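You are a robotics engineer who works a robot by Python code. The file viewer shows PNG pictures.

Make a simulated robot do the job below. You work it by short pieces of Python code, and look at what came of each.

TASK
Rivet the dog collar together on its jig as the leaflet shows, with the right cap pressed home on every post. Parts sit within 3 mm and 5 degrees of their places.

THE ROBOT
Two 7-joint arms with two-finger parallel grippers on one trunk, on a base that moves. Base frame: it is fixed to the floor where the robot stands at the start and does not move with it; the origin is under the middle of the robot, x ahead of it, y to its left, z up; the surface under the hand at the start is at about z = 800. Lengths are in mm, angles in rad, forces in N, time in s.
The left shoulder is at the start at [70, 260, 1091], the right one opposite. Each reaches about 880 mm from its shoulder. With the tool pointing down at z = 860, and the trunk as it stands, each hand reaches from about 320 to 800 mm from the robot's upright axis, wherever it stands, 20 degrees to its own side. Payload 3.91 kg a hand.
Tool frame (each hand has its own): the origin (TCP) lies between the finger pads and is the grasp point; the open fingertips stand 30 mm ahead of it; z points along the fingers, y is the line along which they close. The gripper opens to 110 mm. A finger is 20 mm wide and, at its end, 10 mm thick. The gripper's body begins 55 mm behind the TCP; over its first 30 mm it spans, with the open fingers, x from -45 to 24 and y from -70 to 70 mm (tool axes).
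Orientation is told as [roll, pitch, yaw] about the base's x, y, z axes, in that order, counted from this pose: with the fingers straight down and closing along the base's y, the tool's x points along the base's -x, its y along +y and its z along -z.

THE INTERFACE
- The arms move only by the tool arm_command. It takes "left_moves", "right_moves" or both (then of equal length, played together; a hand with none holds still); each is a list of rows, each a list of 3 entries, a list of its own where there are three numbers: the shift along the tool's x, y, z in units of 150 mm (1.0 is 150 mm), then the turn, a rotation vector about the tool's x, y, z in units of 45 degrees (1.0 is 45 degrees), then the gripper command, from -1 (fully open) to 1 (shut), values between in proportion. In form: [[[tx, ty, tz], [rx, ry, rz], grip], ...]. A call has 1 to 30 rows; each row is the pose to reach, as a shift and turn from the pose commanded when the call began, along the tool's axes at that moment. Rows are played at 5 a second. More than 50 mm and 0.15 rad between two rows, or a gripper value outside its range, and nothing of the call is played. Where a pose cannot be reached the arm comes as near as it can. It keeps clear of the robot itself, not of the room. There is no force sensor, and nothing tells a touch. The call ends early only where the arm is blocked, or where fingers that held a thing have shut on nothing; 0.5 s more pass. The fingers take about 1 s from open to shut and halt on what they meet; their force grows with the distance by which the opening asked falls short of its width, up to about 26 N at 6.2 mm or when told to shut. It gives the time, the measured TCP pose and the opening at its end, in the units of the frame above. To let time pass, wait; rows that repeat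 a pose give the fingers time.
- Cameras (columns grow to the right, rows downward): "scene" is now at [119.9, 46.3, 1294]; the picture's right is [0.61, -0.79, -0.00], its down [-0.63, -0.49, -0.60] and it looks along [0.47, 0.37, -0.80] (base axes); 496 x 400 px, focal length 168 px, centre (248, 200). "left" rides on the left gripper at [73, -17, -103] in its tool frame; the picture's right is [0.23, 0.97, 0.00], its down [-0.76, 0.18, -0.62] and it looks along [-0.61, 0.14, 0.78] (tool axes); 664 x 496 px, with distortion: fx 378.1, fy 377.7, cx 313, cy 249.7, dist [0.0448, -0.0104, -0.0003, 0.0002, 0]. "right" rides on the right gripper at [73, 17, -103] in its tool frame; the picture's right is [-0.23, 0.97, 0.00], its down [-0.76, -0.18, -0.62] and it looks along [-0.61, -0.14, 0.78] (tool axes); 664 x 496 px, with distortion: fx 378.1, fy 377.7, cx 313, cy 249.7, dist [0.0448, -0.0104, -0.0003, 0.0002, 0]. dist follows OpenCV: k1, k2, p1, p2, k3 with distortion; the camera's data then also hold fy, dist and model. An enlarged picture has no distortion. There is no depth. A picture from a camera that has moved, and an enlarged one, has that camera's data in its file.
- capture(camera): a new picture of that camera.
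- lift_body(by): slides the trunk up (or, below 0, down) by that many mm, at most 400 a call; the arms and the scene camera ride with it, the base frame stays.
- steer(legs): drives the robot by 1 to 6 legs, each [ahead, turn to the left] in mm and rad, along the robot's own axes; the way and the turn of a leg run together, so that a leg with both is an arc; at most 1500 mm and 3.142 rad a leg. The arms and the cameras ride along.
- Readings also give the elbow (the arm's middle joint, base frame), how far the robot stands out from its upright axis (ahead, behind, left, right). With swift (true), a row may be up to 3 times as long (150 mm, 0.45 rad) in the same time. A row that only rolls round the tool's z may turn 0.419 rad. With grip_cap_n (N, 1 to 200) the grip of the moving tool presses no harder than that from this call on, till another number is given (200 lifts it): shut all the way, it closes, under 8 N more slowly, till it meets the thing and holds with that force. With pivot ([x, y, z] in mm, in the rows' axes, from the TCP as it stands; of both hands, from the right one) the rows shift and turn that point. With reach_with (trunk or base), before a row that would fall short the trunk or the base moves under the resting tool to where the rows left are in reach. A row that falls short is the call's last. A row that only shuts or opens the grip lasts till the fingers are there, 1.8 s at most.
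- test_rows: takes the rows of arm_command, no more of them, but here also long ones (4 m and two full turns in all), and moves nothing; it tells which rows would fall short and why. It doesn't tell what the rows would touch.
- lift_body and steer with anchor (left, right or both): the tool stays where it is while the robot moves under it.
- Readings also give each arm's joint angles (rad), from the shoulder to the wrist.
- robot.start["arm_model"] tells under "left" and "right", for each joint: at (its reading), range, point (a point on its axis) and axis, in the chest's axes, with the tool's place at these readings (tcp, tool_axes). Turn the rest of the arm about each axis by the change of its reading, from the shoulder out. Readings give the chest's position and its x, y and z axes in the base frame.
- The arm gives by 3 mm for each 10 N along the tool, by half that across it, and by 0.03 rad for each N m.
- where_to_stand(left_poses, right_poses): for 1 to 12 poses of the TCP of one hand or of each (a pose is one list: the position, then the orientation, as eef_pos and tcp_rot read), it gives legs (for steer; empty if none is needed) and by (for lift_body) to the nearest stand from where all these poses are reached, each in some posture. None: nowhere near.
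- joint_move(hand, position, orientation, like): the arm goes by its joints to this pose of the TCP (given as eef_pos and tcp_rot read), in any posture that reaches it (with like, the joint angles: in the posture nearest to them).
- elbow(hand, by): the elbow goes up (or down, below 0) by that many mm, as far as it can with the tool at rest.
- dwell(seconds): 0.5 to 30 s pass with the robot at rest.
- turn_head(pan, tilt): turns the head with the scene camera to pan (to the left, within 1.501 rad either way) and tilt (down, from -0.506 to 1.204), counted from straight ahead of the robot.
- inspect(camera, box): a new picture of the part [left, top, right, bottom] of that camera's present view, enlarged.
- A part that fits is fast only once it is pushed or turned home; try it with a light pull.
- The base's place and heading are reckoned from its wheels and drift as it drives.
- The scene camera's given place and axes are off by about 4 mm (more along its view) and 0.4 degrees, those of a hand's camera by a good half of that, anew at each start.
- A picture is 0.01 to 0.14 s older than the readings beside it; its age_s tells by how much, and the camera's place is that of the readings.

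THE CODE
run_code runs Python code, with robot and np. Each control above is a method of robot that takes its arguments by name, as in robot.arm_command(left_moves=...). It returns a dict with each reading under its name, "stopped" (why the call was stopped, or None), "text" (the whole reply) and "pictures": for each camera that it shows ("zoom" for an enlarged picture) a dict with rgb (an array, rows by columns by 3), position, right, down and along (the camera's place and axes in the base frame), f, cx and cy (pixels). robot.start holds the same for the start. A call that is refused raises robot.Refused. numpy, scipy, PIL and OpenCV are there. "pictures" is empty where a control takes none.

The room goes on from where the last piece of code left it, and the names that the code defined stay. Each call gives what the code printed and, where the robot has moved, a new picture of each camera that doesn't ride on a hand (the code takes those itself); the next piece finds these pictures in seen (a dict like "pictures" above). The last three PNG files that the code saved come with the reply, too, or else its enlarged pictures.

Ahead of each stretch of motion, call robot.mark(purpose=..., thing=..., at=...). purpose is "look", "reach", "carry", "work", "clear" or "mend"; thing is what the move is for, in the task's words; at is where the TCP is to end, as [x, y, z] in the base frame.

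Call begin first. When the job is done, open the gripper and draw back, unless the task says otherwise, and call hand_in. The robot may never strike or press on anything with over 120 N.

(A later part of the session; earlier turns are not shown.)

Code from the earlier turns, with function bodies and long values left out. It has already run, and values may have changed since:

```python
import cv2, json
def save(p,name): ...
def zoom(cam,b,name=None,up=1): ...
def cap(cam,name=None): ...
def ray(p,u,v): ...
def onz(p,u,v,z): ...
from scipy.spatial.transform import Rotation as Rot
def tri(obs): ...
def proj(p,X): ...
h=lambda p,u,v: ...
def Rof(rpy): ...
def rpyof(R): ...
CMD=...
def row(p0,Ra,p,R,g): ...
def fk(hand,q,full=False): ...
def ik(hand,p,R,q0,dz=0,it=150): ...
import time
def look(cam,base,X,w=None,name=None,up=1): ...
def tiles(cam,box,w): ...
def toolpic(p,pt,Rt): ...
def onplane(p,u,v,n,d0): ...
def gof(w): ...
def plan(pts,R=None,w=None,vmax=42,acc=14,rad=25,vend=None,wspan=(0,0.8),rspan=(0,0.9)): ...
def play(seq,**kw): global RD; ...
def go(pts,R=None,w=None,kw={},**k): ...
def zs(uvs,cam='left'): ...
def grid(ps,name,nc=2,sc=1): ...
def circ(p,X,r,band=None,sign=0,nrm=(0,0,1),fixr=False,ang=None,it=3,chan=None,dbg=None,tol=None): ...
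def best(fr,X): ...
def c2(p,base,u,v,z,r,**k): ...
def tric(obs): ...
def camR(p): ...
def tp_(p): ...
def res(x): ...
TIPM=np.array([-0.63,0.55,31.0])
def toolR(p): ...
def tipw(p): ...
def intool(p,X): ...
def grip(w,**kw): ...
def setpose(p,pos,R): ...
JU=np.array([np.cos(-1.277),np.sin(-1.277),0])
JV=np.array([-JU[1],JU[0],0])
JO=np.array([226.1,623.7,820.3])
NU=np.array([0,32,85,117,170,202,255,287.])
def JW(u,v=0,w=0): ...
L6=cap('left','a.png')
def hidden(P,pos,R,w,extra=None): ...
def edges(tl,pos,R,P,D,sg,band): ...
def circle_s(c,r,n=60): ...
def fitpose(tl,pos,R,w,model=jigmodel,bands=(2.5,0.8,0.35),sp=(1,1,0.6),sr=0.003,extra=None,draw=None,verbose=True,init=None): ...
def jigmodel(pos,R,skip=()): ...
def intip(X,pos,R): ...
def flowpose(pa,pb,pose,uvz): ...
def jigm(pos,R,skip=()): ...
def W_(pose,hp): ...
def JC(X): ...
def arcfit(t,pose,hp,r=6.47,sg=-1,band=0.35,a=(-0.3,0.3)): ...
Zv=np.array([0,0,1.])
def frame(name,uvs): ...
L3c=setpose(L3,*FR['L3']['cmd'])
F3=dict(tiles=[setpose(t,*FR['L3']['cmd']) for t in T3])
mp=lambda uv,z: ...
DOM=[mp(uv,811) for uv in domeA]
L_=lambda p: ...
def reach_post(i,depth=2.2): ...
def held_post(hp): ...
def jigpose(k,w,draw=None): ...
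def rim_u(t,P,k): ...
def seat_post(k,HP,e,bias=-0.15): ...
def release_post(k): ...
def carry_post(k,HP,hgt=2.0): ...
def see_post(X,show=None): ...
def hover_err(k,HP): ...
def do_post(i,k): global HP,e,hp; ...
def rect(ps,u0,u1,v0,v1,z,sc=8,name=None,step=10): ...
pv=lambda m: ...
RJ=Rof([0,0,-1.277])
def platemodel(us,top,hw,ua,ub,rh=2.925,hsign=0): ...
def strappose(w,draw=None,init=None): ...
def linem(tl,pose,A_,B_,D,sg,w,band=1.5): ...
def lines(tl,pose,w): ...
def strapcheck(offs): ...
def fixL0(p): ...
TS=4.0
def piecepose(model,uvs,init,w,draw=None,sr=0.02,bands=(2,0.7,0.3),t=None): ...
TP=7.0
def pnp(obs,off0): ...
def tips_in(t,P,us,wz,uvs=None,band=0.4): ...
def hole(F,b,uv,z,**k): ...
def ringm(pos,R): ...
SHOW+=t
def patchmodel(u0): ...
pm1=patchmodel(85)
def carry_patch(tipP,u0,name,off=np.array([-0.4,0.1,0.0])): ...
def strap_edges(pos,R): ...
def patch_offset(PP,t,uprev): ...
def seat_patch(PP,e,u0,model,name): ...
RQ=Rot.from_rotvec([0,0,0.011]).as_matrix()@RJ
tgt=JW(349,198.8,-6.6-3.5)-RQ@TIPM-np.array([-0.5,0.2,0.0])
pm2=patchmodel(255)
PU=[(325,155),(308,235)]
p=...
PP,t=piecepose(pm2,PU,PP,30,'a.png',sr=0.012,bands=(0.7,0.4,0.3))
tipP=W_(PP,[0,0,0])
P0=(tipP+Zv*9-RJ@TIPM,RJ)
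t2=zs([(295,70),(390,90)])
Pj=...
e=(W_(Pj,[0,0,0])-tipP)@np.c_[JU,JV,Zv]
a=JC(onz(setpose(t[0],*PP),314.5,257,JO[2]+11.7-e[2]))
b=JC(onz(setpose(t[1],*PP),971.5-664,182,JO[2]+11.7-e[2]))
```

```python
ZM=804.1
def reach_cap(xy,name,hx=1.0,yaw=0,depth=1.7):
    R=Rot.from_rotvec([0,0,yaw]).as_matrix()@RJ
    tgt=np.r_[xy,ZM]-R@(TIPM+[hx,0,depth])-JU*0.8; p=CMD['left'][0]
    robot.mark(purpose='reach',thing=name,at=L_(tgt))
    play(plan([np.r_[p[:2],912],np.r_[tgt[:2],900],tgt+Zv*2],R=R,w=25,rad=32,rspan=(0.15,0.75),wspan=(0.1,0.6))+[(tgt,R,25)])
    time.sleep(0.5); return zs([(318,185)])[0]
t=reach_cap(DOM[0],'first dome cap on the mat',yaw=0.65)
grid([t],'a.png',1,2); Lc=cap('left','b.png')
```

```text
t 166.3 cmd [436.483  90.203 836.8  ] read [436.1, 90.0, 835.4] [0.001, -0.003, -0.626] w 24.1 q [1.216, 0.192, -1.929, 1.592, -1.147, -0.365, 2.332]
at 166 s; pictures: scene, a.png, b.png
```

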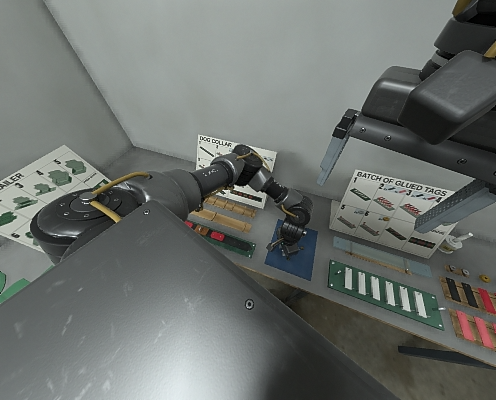

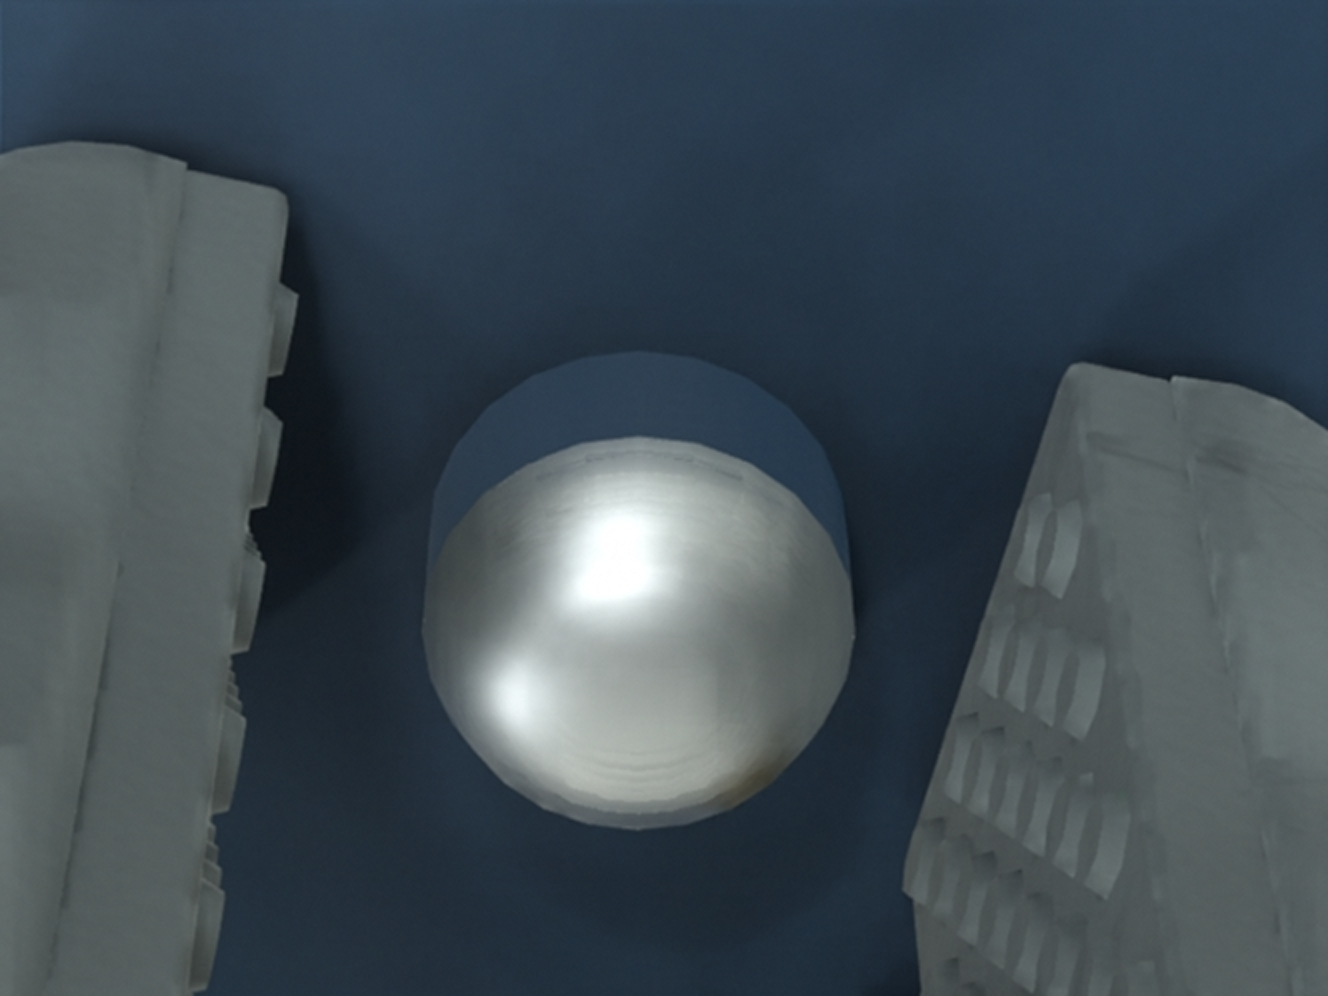

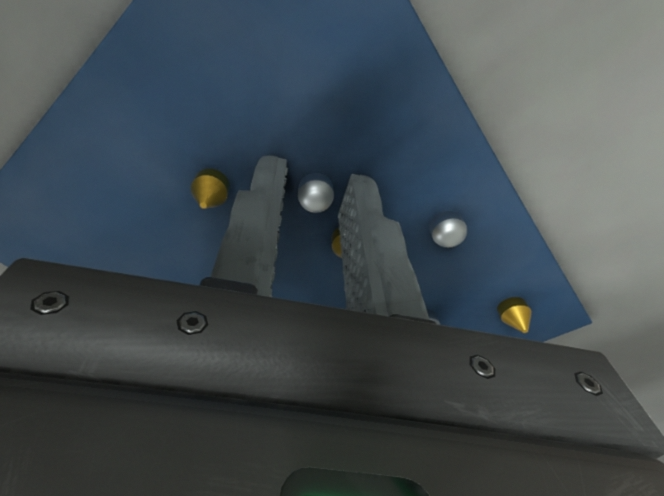

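```python
HC=(np.zeros(3),Rof([0,0,0]))
def capfit(t,hp,h=6.0,span=1.5,band=1.5,fixr=False,r=7.0,dbg=None,chan=(1,0,0),sign=-1):
    a0=np.pi+0.23
    c=circ(setpose(t,*HC),W_(HC,np.array(hp)-[0,0,h]),r,sign=sign,chan=chan,band=band,ang=(a0-span,a0+span),fixr=fixr,dbg=dbg)
    return intip(c[0],*HC),c[1],c[2]
dbg=[]
for dp in (0.5,1.0,1.7):
    print(dp,capfit(t,[1,0,dp],dbg=dbg),capfit(t,[1,0,dp],h=0,band=1.0,span=1.3,chan=(0,0,1),dbg=dbg))
grid(dbg,'a.png',3)
c=CMD['left']; t2=zs([(208,195),(520,320)]); Lcp=setpose(Lc,*c)
for z in (819,820,821):
    a=circ(setpose(t2[0],*c),onz(Lcp,203.5,206,z),1.2,band=0.7,sign=0,chan=(1,0,0)); b=circ(setpose(t2[1],*c),onz(Lcp,525.5,333,z),1.2,band=0.7,sign=0,chan=(1,0,0))
    a3=circ(F3['tiles'][3],onz(L3c,312.5,256,z),1.2,band=0.7,sign=0,chan=(1,0,0)); b3=circ(F3['tiles'][5],onz(L3c,627,210,z),1.2,band=0.7,sign=0,chan=(1,0,0))
    print(z,np.linalg.norm(a[0]-b[0]),np.linalg.norm(a3[0]-b3[0]),a[0],a3[0],a[1:],b[1:])
```

```text
0.5 (array([-0.172,  0.821, -5.5  ]), np.float64(6.9827341911556475), np.float64(0.8777777777777778)) (array([-0.246,  0.848,  0.5  ]), np.float64(6.957861604453557), np.float64(1.0))
1.0 (array([-0.457,  0.893, -5.   ]), np.float64(7.009324717117751), np.float64(0.8888888888888888)) (array([-0.522,  0.918,  1.   ]), np.float64(6.98722526191693), np.float64(1.0))
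1.7 (array([ 2.396,  0.19 , -4.3  ]), np.float64(6.697137077733347), np.float64(1.0)) (array([ 1.557, -1.037,  1.7  ]), np.float64(6.676860930777456), np.float64(0.3333333333333333))
819 161.0458366006169 159.23839550976822 [421.226  52.258 819.   ] [419.612  52.487 819.   ] (np.float64(1.2384568715240503), np.float64(1.0)) (np.float64(1.2541306023164596), np.float64(0.7666666666666667))
820 159.71462790707818 158.26784805589836 [420.783  52.81  820.   ] [419.205  53.196 820.   ] (np.float64(1.2300211213173862), np.float64(1.0)) (np.float64(1.243517426324032), np.float64(0.7666666666666667))
821 158.38390516656352 157.29809877394143 [420.338  53.362 821.   ] [418.798  53.905 821.   ] (np.float64(1.2217622692067351), np.float64(1.0)) (np.float64(1.2339558940970532), np.float64(0.7666666666666667))
at 166 s; pictures: a.png
```

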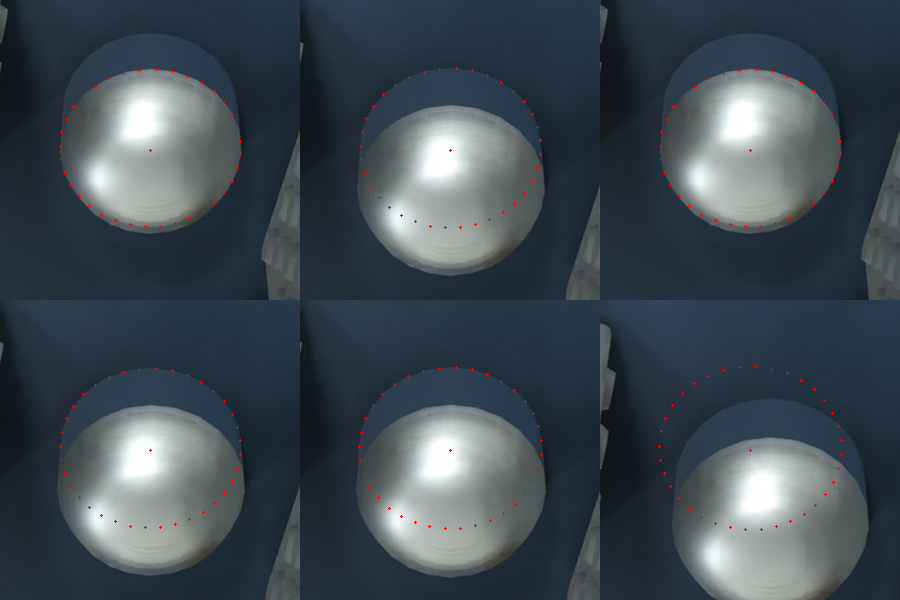

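```python
R=CMD['left'][1]; p=CMD['left'][0]+Zv*1.2+R[:,1]*0.6
play([(p,R,22),(p,R,19),(p,R,0)]); time.sleep(0.5)
t=zs([(318,185)])[0]; dbg=[]
print(capfit(t,[-0.3,0,1.9],span=1.0,dbg=dbg),capfit(t,[-0.3,0,1.9],span=1.0,fixr=True,r=6.99,dbg=dbg))
hc=capfit(t,[-0.3,0,1.9],span=1.0,fixr=True,r=6.99)[0]; HPc=np.array([hc[0],0,1.9]); grid([t],'a.png',1,2)
PT={0:(-0.1,-0.15),1:(0.15,-0.15),2:(0,-0.1),3:(0,0),4:(-0.1,0),5:(0,0),6:(0,0),7:(0,0)}
def PW(k,w): return JW(NU[k]+PT[k][0],PT[k][1],w)
def carry_cap(k,HPc,name,off,hgt=31):
    home=PW(k,TP)-RJ@(TIPM+HPc)-off; p=CMD['left'][0]; hov=home+Zv*(hgt-TP)
    robot.mark(purpose='carry',thing=name,at=L_(home))
    play(plan([np.r_[p[:2],900],np.r_[hov[:2],915],hov+Zv*1.5],R=RJ,rad=35,rspan=(0.12,0.7))+[(hov,RJ,0)])
    time.sleep(0.5)
carry_cap(0,HPc,'dome cap onto post 1',np.array([-0.7,0,-0.3]))
cap('left','b.png'); tj=zs([(300,135),(375,150)]); grid(tj,'c.png')
```

```text
t 167.4 cmd [436.835  90.689 838.   ] read [437.6, 90.1, 837.3] [-0.002, 0.0, -0.627] w 12.6 q [1.22, 0.195, -1.925, 1.595, -1.15, -0.36, 2.33]
(array([ 0.342, -0.173, -4.1  ]), np.float64(6.927957445428006), np.float64(0.8666666666666667)) (array([ 0.273, -0.167, -4.1  ]), 6.99, np.float64(0.8666666666666667))
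t 171.8 cmd [225.998 623.935 884.5  ] read [225.1, 623.6, 884.9] [0.002, 0.001, -1.279] w 12.6 q [1.216, 1.651, -2.066, 1.799, -0.723, -0.147, 0.367]
at 172 s; pictures: scene, a.png, b.png, c.png
```

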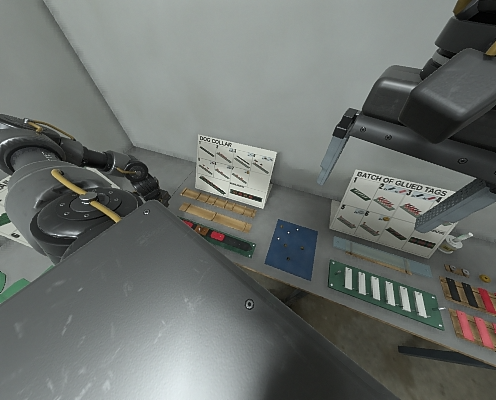

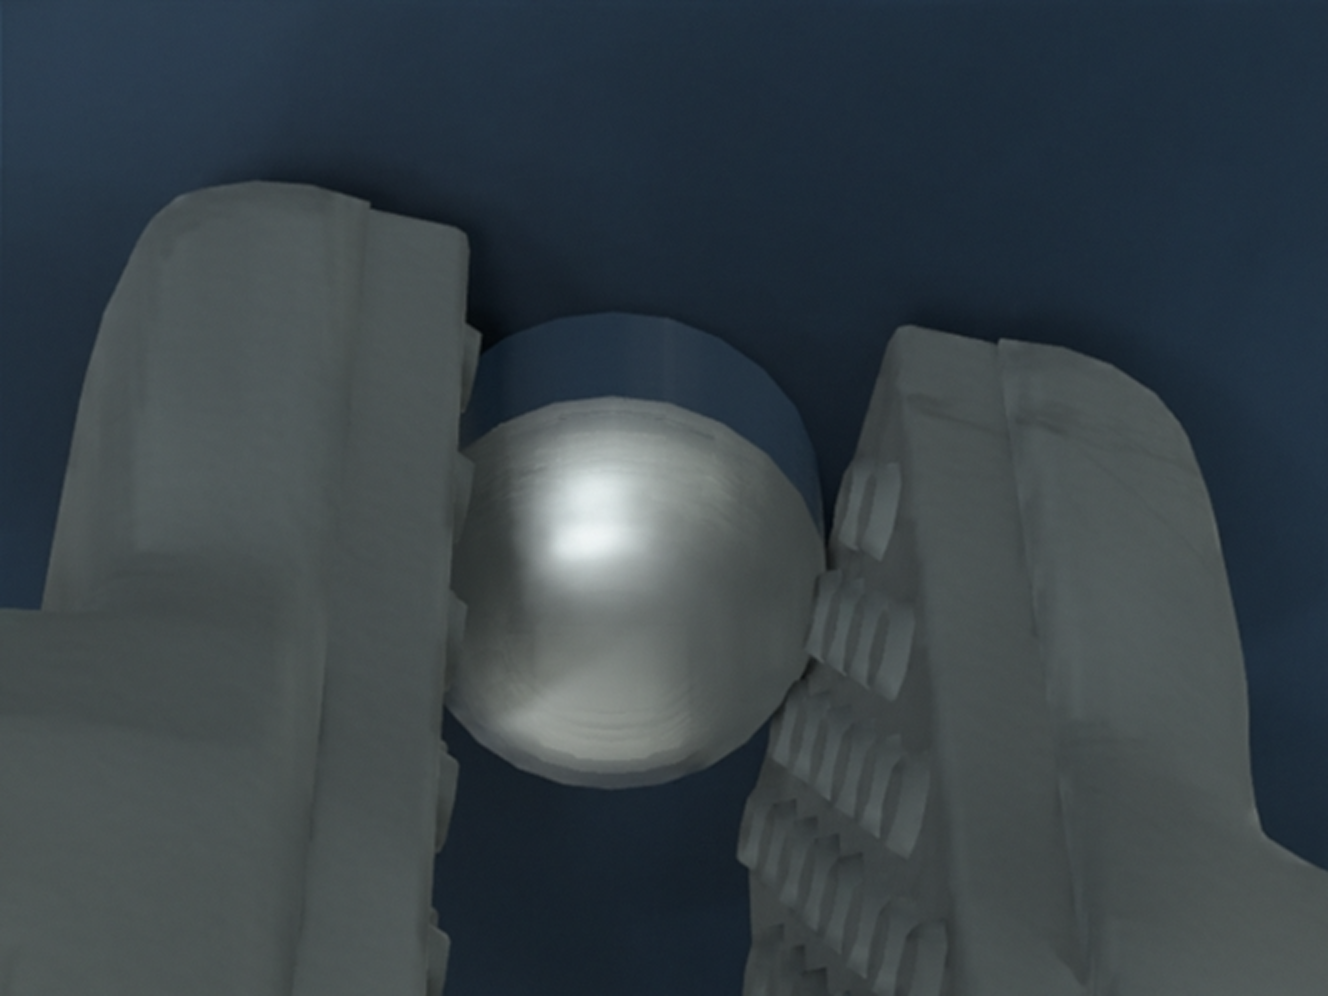

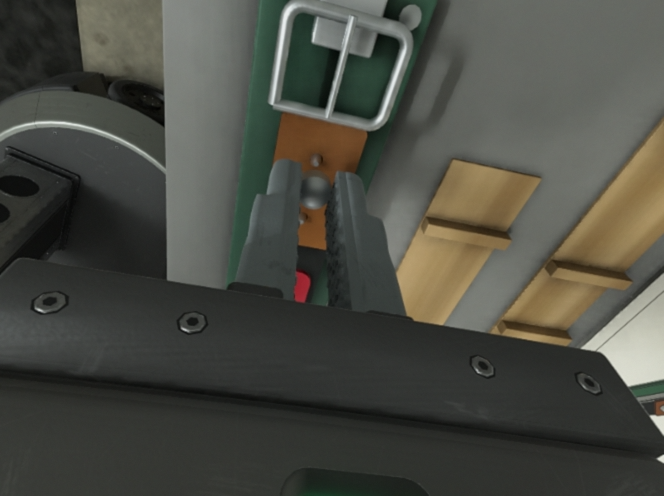

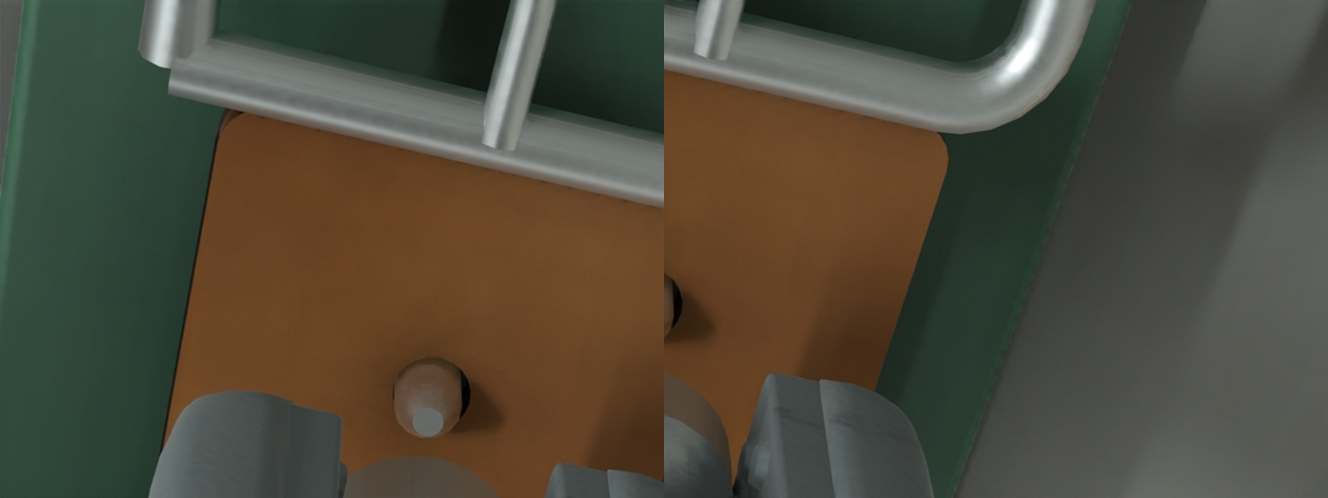

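```python
BEND=[50.0]
def capmodel(k):
    Ps=[];Ds=[];sg=[];lab=[]
    def add(P,D,s,l): P=np.array(P);Ps.append(P);Ds.append(np.broadcast_to(D,P.shape));sg.append(np.broadcast_to(s,len(P)));lab.extend([l]*len(P))
    if k in (0,1):
        for s in (-1,1): add([JW(u,s*19,TP) for u in np.arange(-13,NU[k]-2,0.4)],JV*s,0,'e%d'%s)
        add([JW(BEND[0],v,TP) for v in np.arange(-10,14,0.5)],JU,-1,'end')
    elif k in (4,5):
        for s in (-1,1): add([JW(u,s*19,TS) for u in np.arange(134,152,0.6)],JV*s,1,'e%d'%s)
        add([JW(155,v,TS) for v in np.arange(-14,14,0.7)],-JU,-1,'end')
    else:
        u0=70 if k<4 else 240
        for s in (-1,1): add([JW(u,s*19,TS) for u in np.arange(u0-16,u0+2,0.6)],JV*s,1,'e%d'%s)
        add([JW(u0,v,TS) for v in np.arange(-6,6.1,0.4)],-JU,-1,'end')
    M=(np.concatenate(Ps),np.concatenate(Ds),np.concatenate(sg),np.array(lab))
    return lambda p,R:M
OFFC=[np.array([-0.7,0,-0.3])]
def cappose(k,guess=None,w=14,draw=None,bands=(2,0.7,0.3)):
    c=CMD['left']; P0=(c[0]+OFFC[-1],RJ) if guess is None else (guess,RJ); b=setpose(L6,*P0)
    if k<2: pts=[JW(NU[k]-12,-8,TP),JW(NU[k]-12,10,TP),JW(40,3,TP)]
    else:
        u=146 if k in (4,5) else (64 if k<4 else 234); pts=[JW(u,-9,TS),JW(u,11,TS)]
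    t=zs([(318,178)]+[tuple(q) for q in proj(b,np.array(pts))])
    P=fitpose(t,*P0,w,model=capmodel(k),bands=bands,sp=(2,2,3),sr=0.0015,draw=draw)
    return P,t
P,t=cappose(0,draw='a.png')
def posttip(t,P,k):
    X=circ(setpose(t,*P),JW(NU[k],0,11.7),1.14,sign=-1,chan=(-0.5,0.5,0.5),band=1.0,fixr=True); print('post tip',JC(X[0]),round(X[2],2)); assert X[2]>0.6; return X[0]
XT=posttip(t[0],P,0)
print('hole',JC(circ(setpose(t[0],*P),JW(0,0,TP),2.92,sign=1,chan=(1,0,0),band=0.6,fixr=True)[0]))
def caperr(P,HPc,XT): e=(W_(P,HPc)-XT)@np.c_[JU,JV,Zv]+[0,0,4.7]; print('cap foot from home',e); return e
e=caperr(P,HPc,XT)
```

```text
fit [-0.967 -0.416  0.386] [ 0. -0. -0.] e-1:28 0.001/0.001 e1:28 0.000/0.010 end:21 -0.007/0.007
post tip [-0.003 -0.258 11.7  ] 0.88
hole [-0.118  0.008  7.   ]
cap foot from home [ 0.021 -0.937 24.386]
at 172 s; pictures: a.png
```

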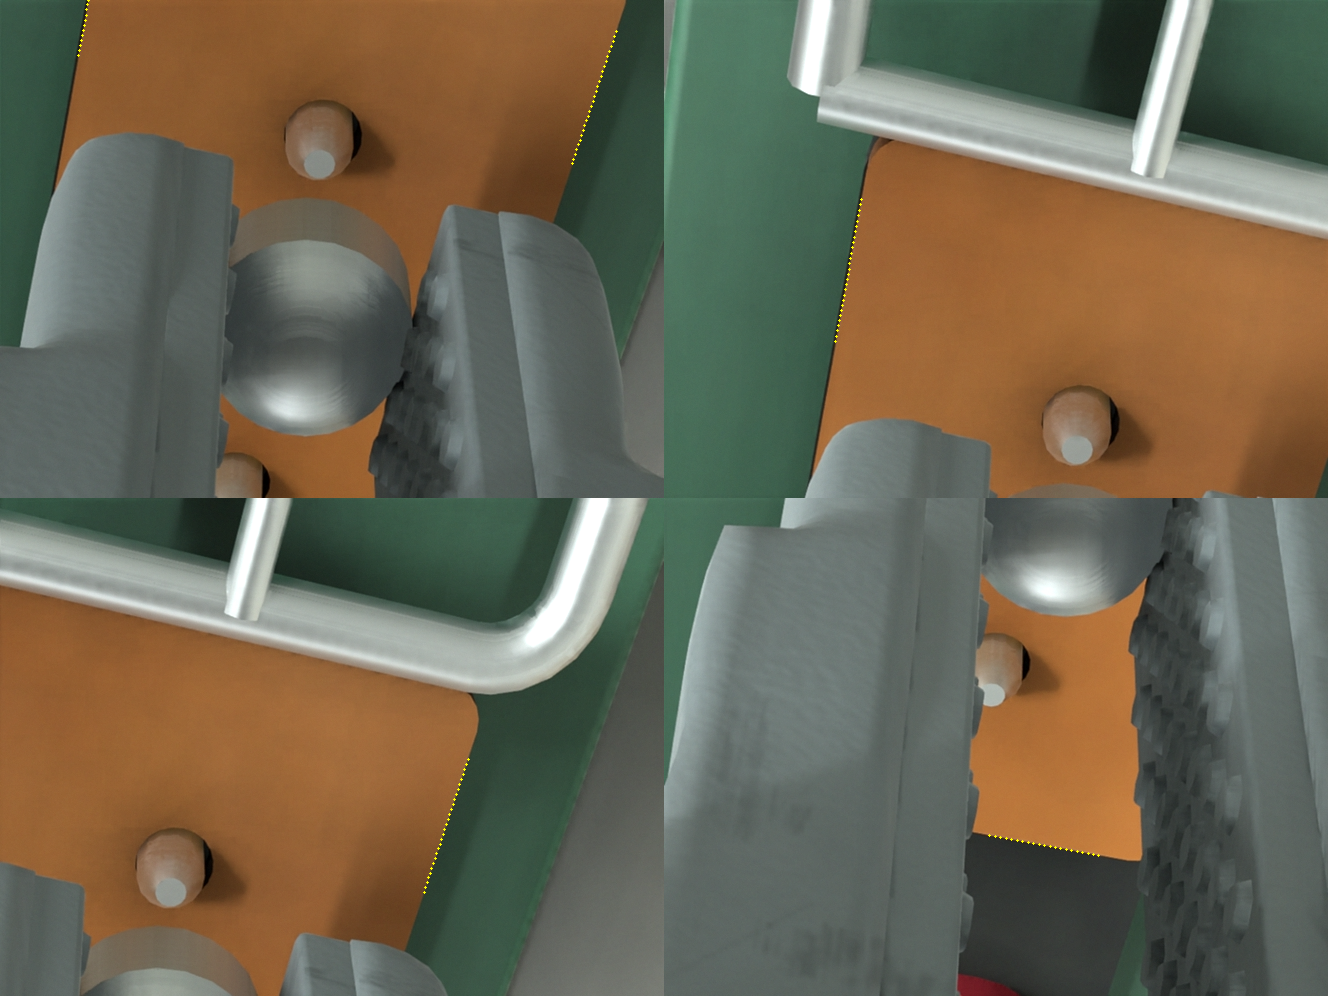

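```python
def step(P,dp,n=None,**k):
    p=CMD['left'][0]
    if n is None: go([p+dp],**k)
    else: play([(p+dp*f,RJ,0) for f in n])
    time.sleep(0.5); return P[0]+dp
g=step(P,-(JU*e[0]+JV*e[1])*0.75-Zv*(e[2]-5.8),vmax=7,acc=2.5)
P,t=cappose(0,g); e=caperr(P,HPc,XT); SHOW[:]=[t[0]]
assert np.hypot(*e[:2])<1.2
robot.mark(purpose='work',thing='press the dome cap home on post 1',at=L_(CMD['left'][0]-Zv*e[2]))
ZH=CMD['left'][0][2]-e[2]
p=CMD['left'][0]-(JU*e[0]+JV*e[1])*0.7; g=P[0]+p-CMD['left'][0]-Zv*(e[2]-1)
play([(p-Zv*e[2]*f,RJ,0) for f in (0.08,0.25,0.45,0.65,0.85,1)]); time.sleep(0.5)
P,t=cappose(0,g); e=caperr(P,HPc,XT); SHOW.append(t[0]); print(capfit(t[0],HPc,span=1.0,fixr=True,r=6.99,chan=(0,0,1),band=0.8)); grid(SHOW,'a.png')
```

```text
t 173.2 cmd [226.666 624.154 865.914] read [227.4, 624.6, 865.9] [0.004, 0.001, -1.279] w 12.6 q [1.176, 1.602, -2.101, 1.752, -0.644, -0.136, 0.372]
fit [ 1.468  0.713 -0.428] [-0.  0. -0.] e-1:28 -0.005/0.005 e1:15 -0.006/0.006 end:17 0.007/0.007
cap foot from home [-0.251  1.375  5.372]
Traceback (most recent call last):
  File "code75", line 9, in <module>
    assert np.hypot(*e[:2])<1.2
           ^^^^^^^^^^^^^^^^^^^^
AssertionError
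at 173 s; pictures: scene, 491_zoom.png, 492_zoom.png, 493_zoom.png
```

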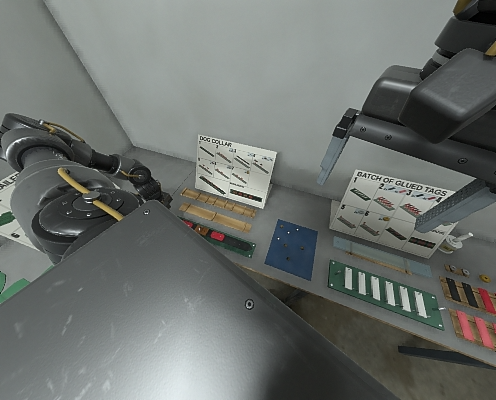

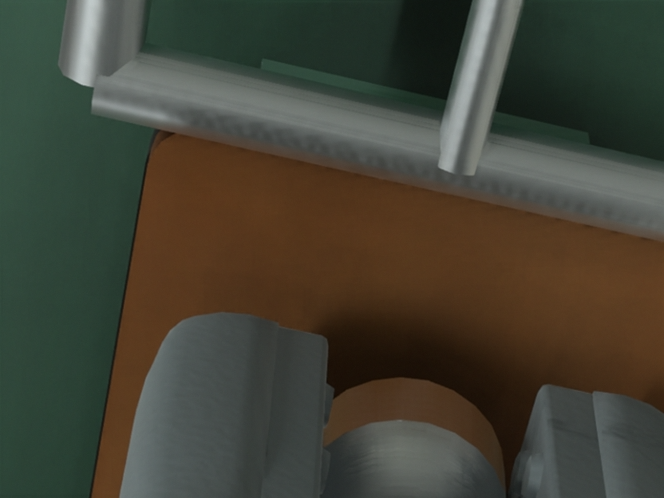

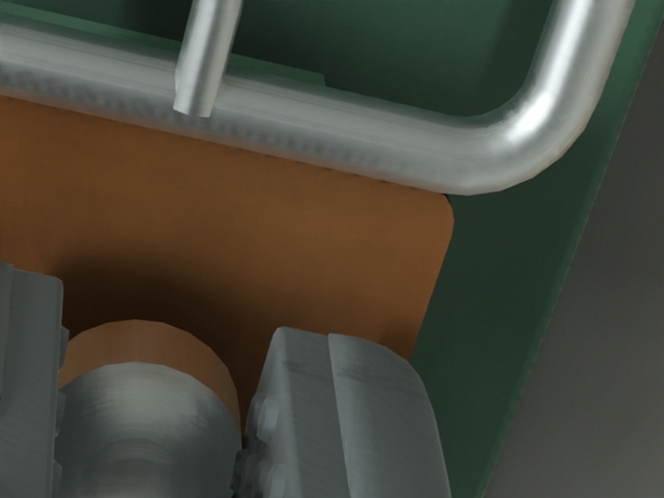

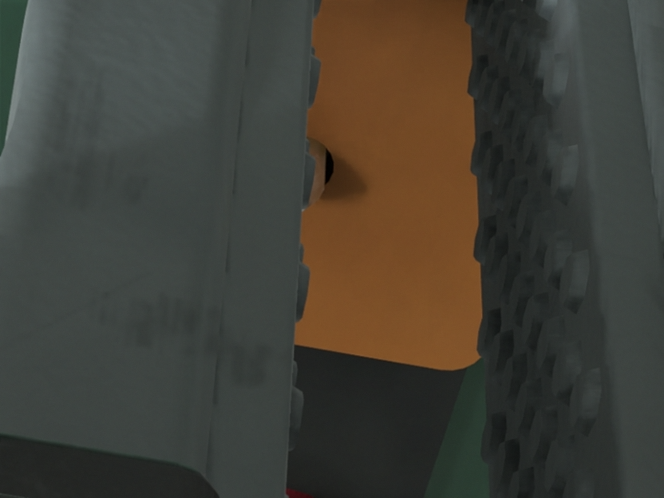

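```python
robot.mark(purpose='work',thing='press the dome cap home on post 1',at=L_(CMD['left'][0]-Zv*e[2]))
ZH=CMD['left'][0][2]-e[2]
p=CMD['left'][0]-(JU*e[0]+JV*e[1])*0.75; g=P[0]+p-CMD['left'][0]-Zv*(e[2]-1)
play([(p-Zv*e[2]*f,RJ,0) for f in (0.0,0.15,0.38,0.62,0.84,1)]); time.sleep(0.5)
P,t=cappose(0,g); e=caperr(P,HPc,XT); SHOW.append(t[0]); print(capfit(t[0],HPc,span=1.0,fixr=True,r=6.99,chan=(0,0,1),band=0.8)); grid(SHOW,'a.png')
```

```text
t 174.9 cmd [225.733 623.674 860.543] read [226.5, 624.4, 861.5] [0.004, 0.005, -1.28] w 12.6 q [1.164, 1.593, -2.108, 1.747, -0.623, -0.14, 0.374]
fit [-0.545  0.107 -0.024] [ 0. -0. -0.] e-1:9 -0.004/0.004 e1:9 0.001/0.001 end:20 0.003/0.003
cap foot from home [-0.323 -0.146  0.976]
(array([ 0.296, -0.17 , -4.1  ]), 6.99, np.float64(0.8333333333333334))
at 175 s; pictures: scene, a.png
```

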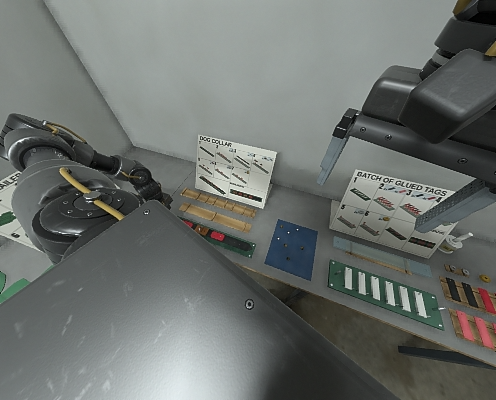

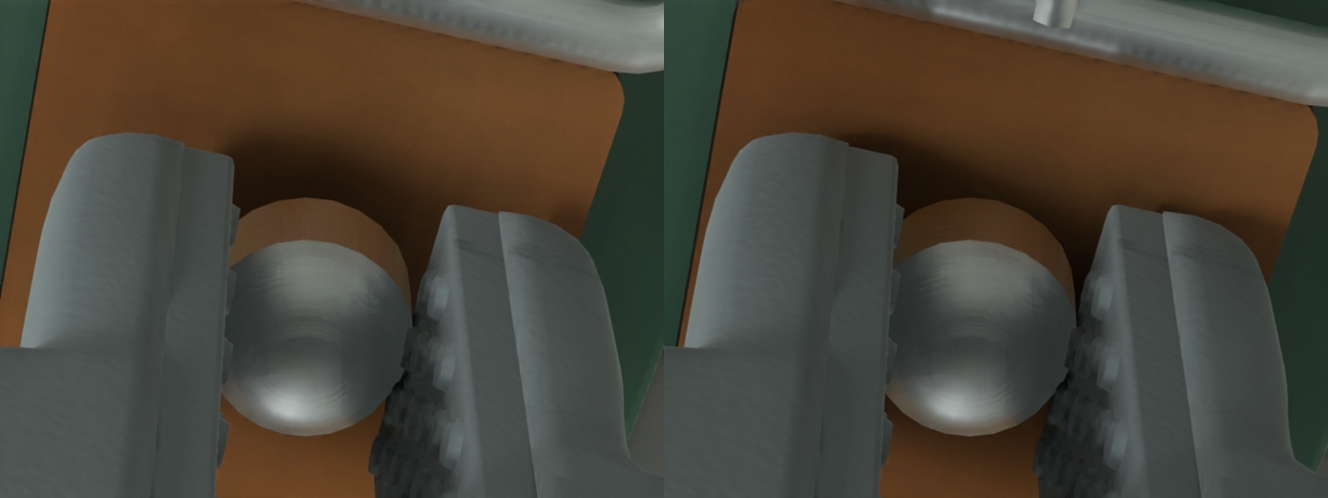

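```python
p=CMD['left'][0]
play([(p-Zv*z,RJ,0) for z in (1,2.1,3.2,4)]); time.sleep(0.5)
P,t=cappose(0,P[0]-Zv*0.5); e=caperr(P,HPc,XT); SHOW.append(t[0]); print(capfit(t[0],HPc,span=1.0,fixr=True,r=6.99,chan=(0,0,1),band=0.8)); grid(SHOW[1:],'a.png')
```

```text
t 175.9 cmd [225.733 623.674 856.543] read [226.6, 624.3, 861.3] [0.005, 0.008, -1.276] w 12.6 q [1.161, 1.59, -2.11, 1.744, -0.618, -0.14, 0.375]
fit [0.052 0.016 0.345] [0. 0. 0.] e-1:9 -0.000/0.000 e1:9 0.001/0.001 end:20 0.003/0.003
cap foot from home [-0.323 -0.092  0.821]
(array([ 0.302, -0.213, -4.1  ]), 6.99, np.float64(0.8444444444444444))
at 176 s; pictures: scene, a.png
```

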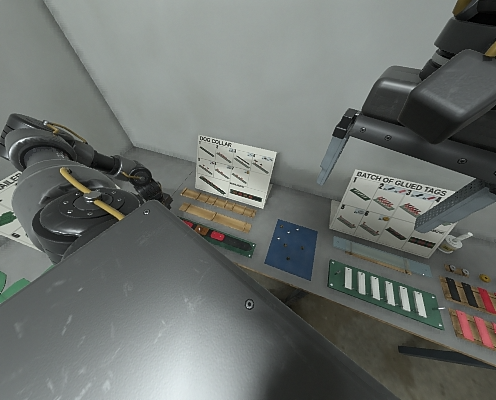

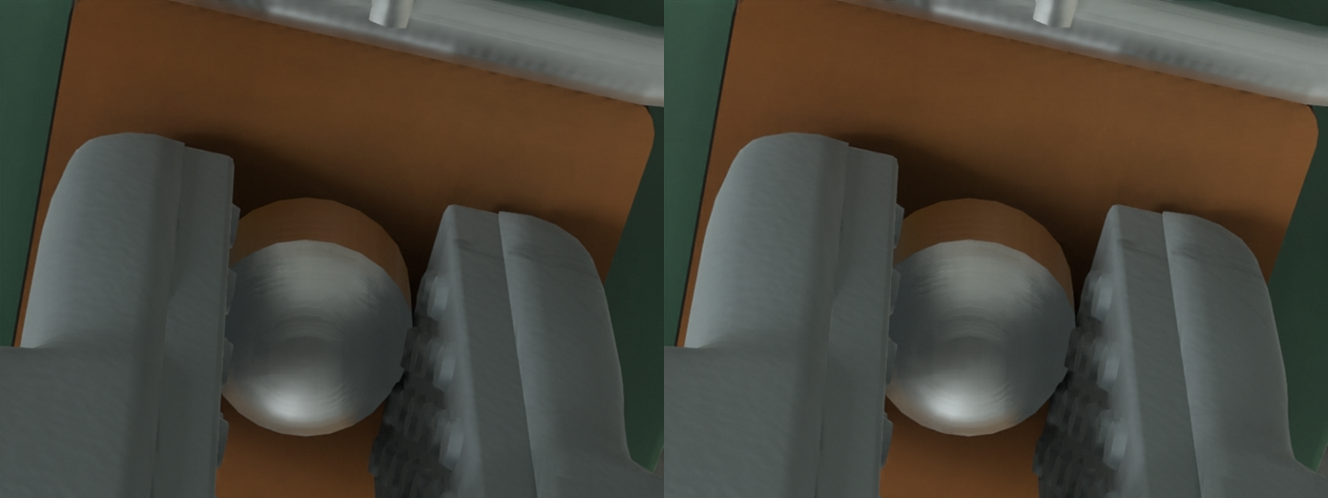

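```python
p=CMD['left'][0]
play([(p-Zv*z,RJ,0) for z in (1.2,2.5,3.6)]); time.sleep(0.5)
P,t=cappose(0,P[0]); e=caperr(P,HPc,XT); SHOW.append(t[0]); print(capfit(t[0],HPc,span=1.0,fixr=True,r=6.99,chan=(0,0,1),band=0.8)); grid(SHOW[2:],'a.png')
Lpress=cap('left'); tpress=zs([(340,100),(490,240)])
```

```text
t 176.7 cmd [225.733 623.674 852.943] read [226.4, 623.3, 858.6] [0.004, 0.007, -1.275] w 12.8 q [1.154, 1.583, -2.114, 1.738, -0.607, -0.14, 0.379]
fit [ 0.074  0.022 -2.269] [-0.  0. -0.] e-1:8 -0.000/0.000 e1:10 -0.002/0.002
cap foot from home [-0.323 -0.015 -1.448]
(array([-0.479,  0.121, -4.1  ]), 6.99, np.float64(0.8))
at 177 s; pictures: scene, a.png
```

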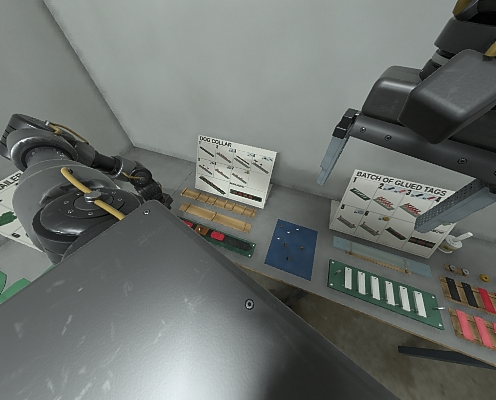

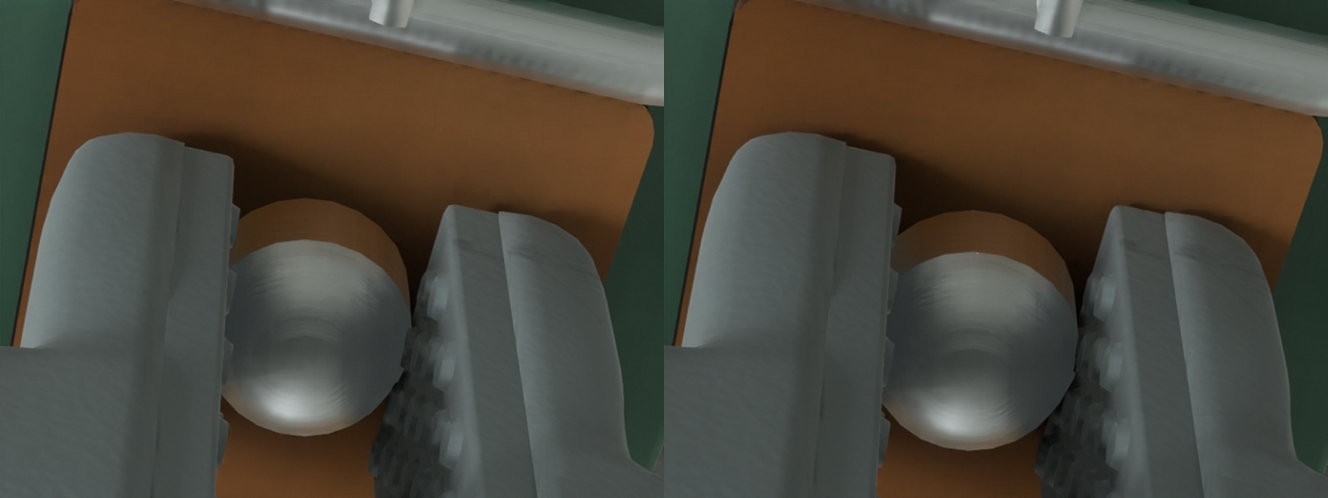

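```python
p=CMD['left'][0].copy(); z0=ZH+e[2]-0.3
robot.mark(purpose='work',thing='light pull on the dome cap on post 1',at=L_(np.r_[p[:2],z0+1.8]))
play([(np.r_[p[:2],z],RJ,0) for z in (z0-3,z0-0.5,z0+0.9,z0+1.8)]); time.sleep(0.5)
P2_,t=cappose(0,P[0]+Zv*0.7); e2=caperr(P2_,HPc,XT); SHOW.append(t[0]); print(capfit(t[0],HPc-[0.8,0,0],span=1.0,fixr=True,r=6.99,chan=(0,0,1),band=0.8))
tpull=zs([(340,100),(490,240)]); grid(SHOW[3:]+[tpress[0],tpull[0]],'a.png')
def shift(a,b):
    f=lambda p:cv2.cvtColor(p['rgb'],cv2.COLOR_RGB2GRAY).astype(np.float32)
    return cv2.phaseCorrelate(f(a),f(b),cv2.createHanningWindow(a['rgb'].shape[1::-1],cv2.CV_32F))
print(shift(tpress[1],tpull[1]))
```

```text
t 177.6 cmd [225.733 623.674 860.594] read [226.1, 623.5, 859.0] [0.0, 0.003, -1.279] w 12.6 q [1.154, 1.588, -2.107, 1.745, -0.616, -0.14, 0.375]
fit [-0.16  -0.048 -0.561] [-0.  0. -0.] e-1:9 0.007/0.007 e1:10 0.000/0.000
cap foot from home [-0.323 -0.181 -1.31 ]
(array([-0.541,  0.154, -4.1  ]), 6.99, np.float64(0.8))
((8.173562495985493, -1.8191049296054587), 0.45205831099898725)
at 178 s; pictures: scene, a.png
```

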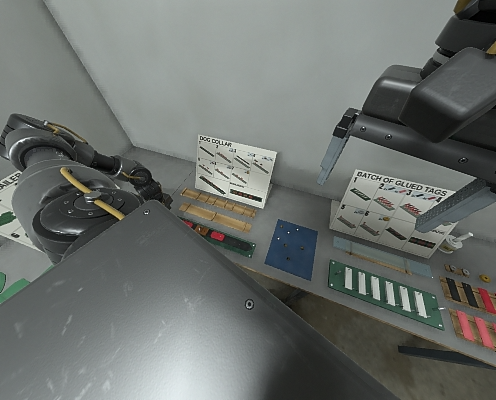

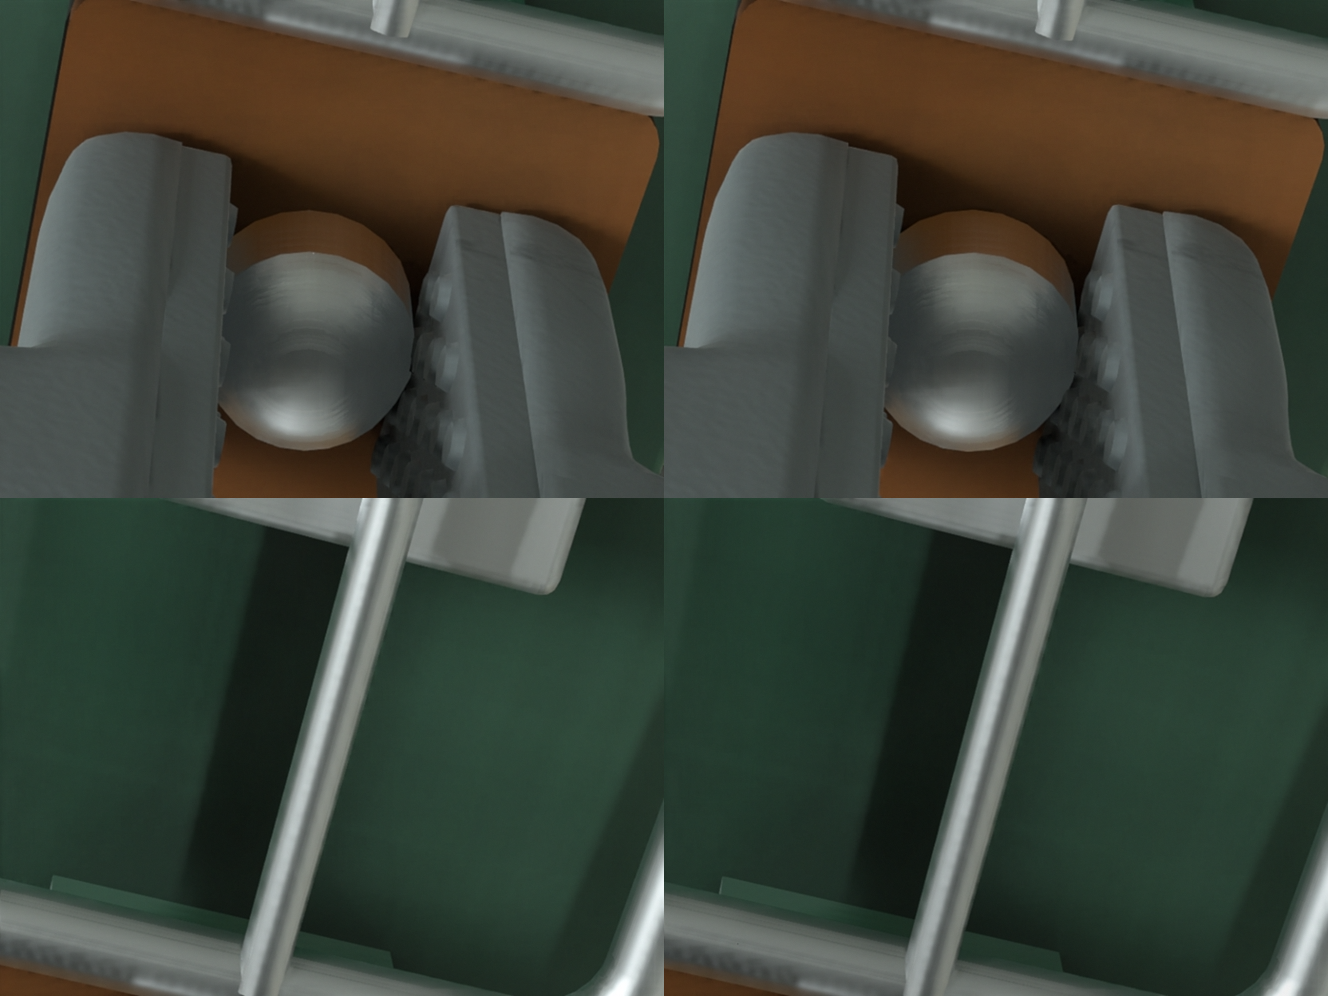

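```python
robot.mark(purpose='clear',thing='dome cap on post 1',at=L_(CMD['left'][0]))
grip(25); time.sleep(0.5)
P3_,t=cappose(0,P2_[0]+Zv*1,w=25); e3=caperr(P3_,HPc,XT)
def capplace(t,P,k,XT,dome=True):
    a0=np.pi+0.23-1.277; dbg=[]; tt=setpose(t,*P)
    s=circ(tt,np.r_[XT[:2],JO[2]+13],6.99,sign=-1,chan=(0,0,1) if dome else (0,1,0),band=1.0,ang=(a0-1.5,a0+1.5),dbg=dbg)
    f=circ(tt,np.r_[XT[:2],JO[2]+7],6.97,sign=0,chan=(1,0,0),band=0.9,ang=(a0-1.3,a0+1.3),dbg=dbg)
    print('shoulder off post',JC(s[0])[:2]-JC(XT)[:2],'r %.3f q %.2f'%s[1:],'foot',JC(f[0])[:2]-JC(XT)[:2],'r %.3f q %.2f'%f[1:])
capplace(t[0],P3_,0,XT); grid(t[:1],'a.png',1,2)
```

```text
t 178.4 cmd [225.733 623.674 860.594] read [225.2, 622.4, 860.6] [-0.002, 0.003, -1.279] w 24.4 q [1.155, 1.59, -2.105, 1.744, -0.62, -0.136, 0.374]
fit [ 0.153  0.046 -0.148] [ 0.  0. -0.] e-1:8 -0.004/0.008 e1:8 -0.002/0.002
cap foot from home [-0.323 -0.021 -0.458]
shoulder off post [ 0.038 -0.237] r 7.032 q 0.96 foot [ 0.079 -0.225] r 7.003 q 1.00
at 178 s; pictures: scene, a.png
```

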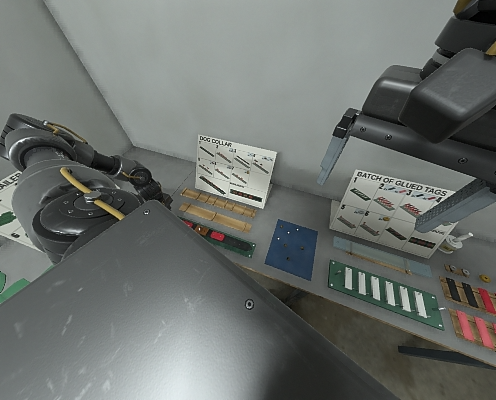

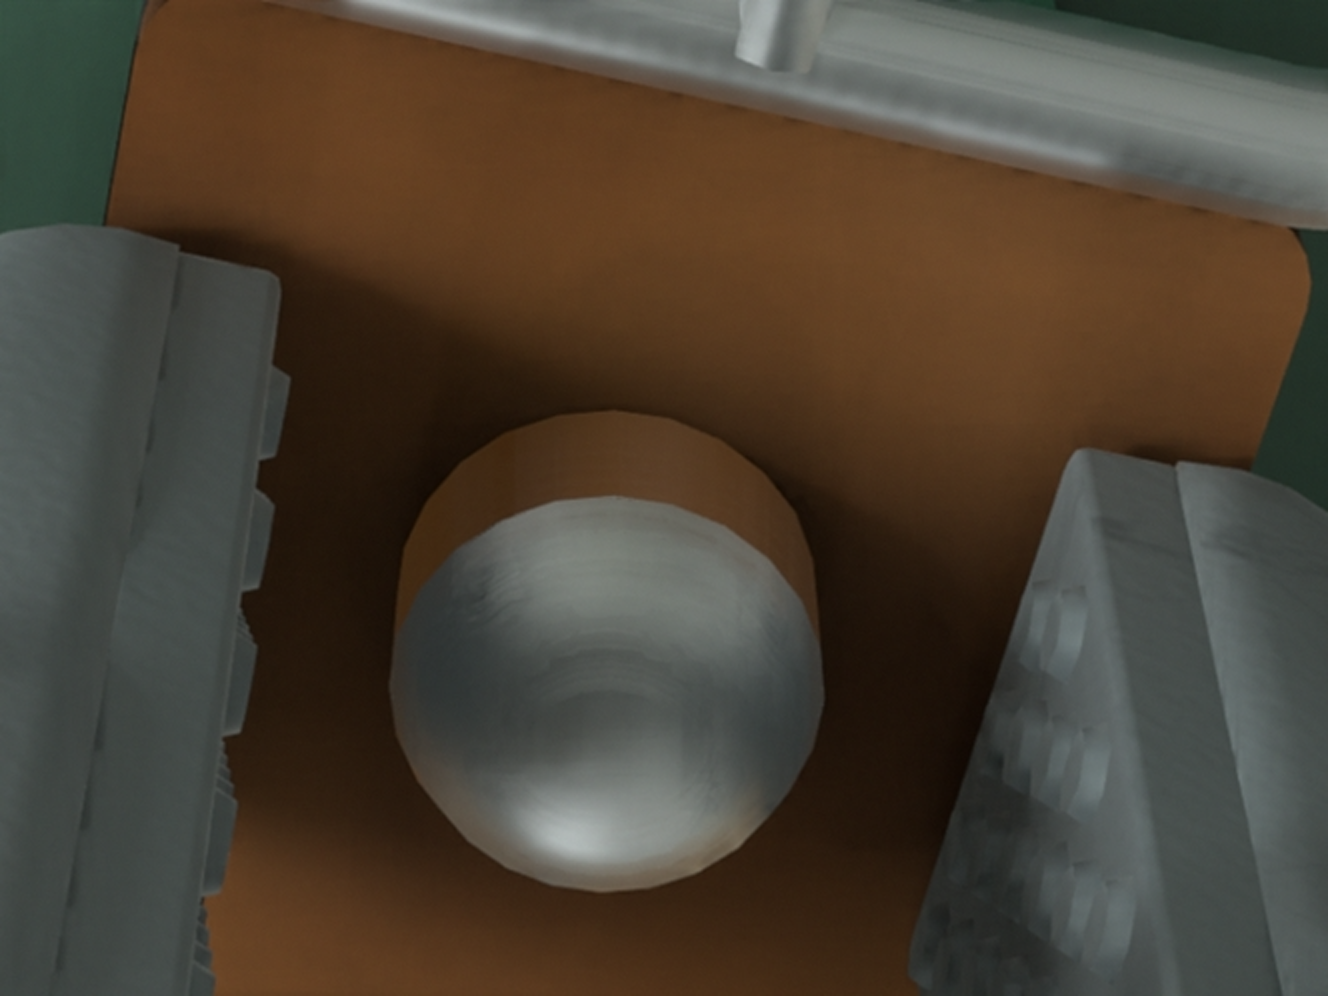

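```python
tx=zs([(318,178),(300,135),(375,150),(310,250),(300,280)])
def bm2(pos,R):
    Ps=[];Ds=[];sg=[];lab=[]
    def add(P,D,s,l): P=np.array(P);Ps.append(P);Ds.append(np.broadcast_to(D,P.shape));sg.append(np.broadcast_to(s,len(P)));lab.extend([l]*len(P))
    for s in (-1,1): add([JW(u,s*19,TP) for u in np.arange(-14.5,30,0.2)],JV*s,0,'e%d'%s)
    add([JW(50,v,TP) for v in np.arange(-14,14,0.5)],JU,-1,'end')
    P,D=circle_s(JW(32,0,TP),2.925); k=(D@JV>0.6); add(P[k],D[k],1,'h')
    return np.concatenate(Ps),np.concatenate(Ds),np.concatenate(sg),np.array(lab)
Px=fitpose(tx,*P3_,25,model=bm2,bands=(1.5,0.6,0.3),sp=(2,2,3),sr=0.002,draw='a.png')
caperr(Px,HPc,XT); capplace(tx[0],Px,0,XT); cap('left','b.png')
C0=dict(t=tx,P=Px)
```

```text
fit [ 0.126 -0.481  0.036] [ 0.    -0.    -0.001] e-1:25 -0.006/0.006 e1:25 0.001/0.001 h:14 0.022/0.083
cap foot from home [ 0.174 -0.039 -0.422]
shoulder off post [ 0.56  -0.251] r 7.038 q 0.96 foot [ 0.598 -0.237] r 7.007 q 1.00
at 178 s; pictures: a.png, b.png
```

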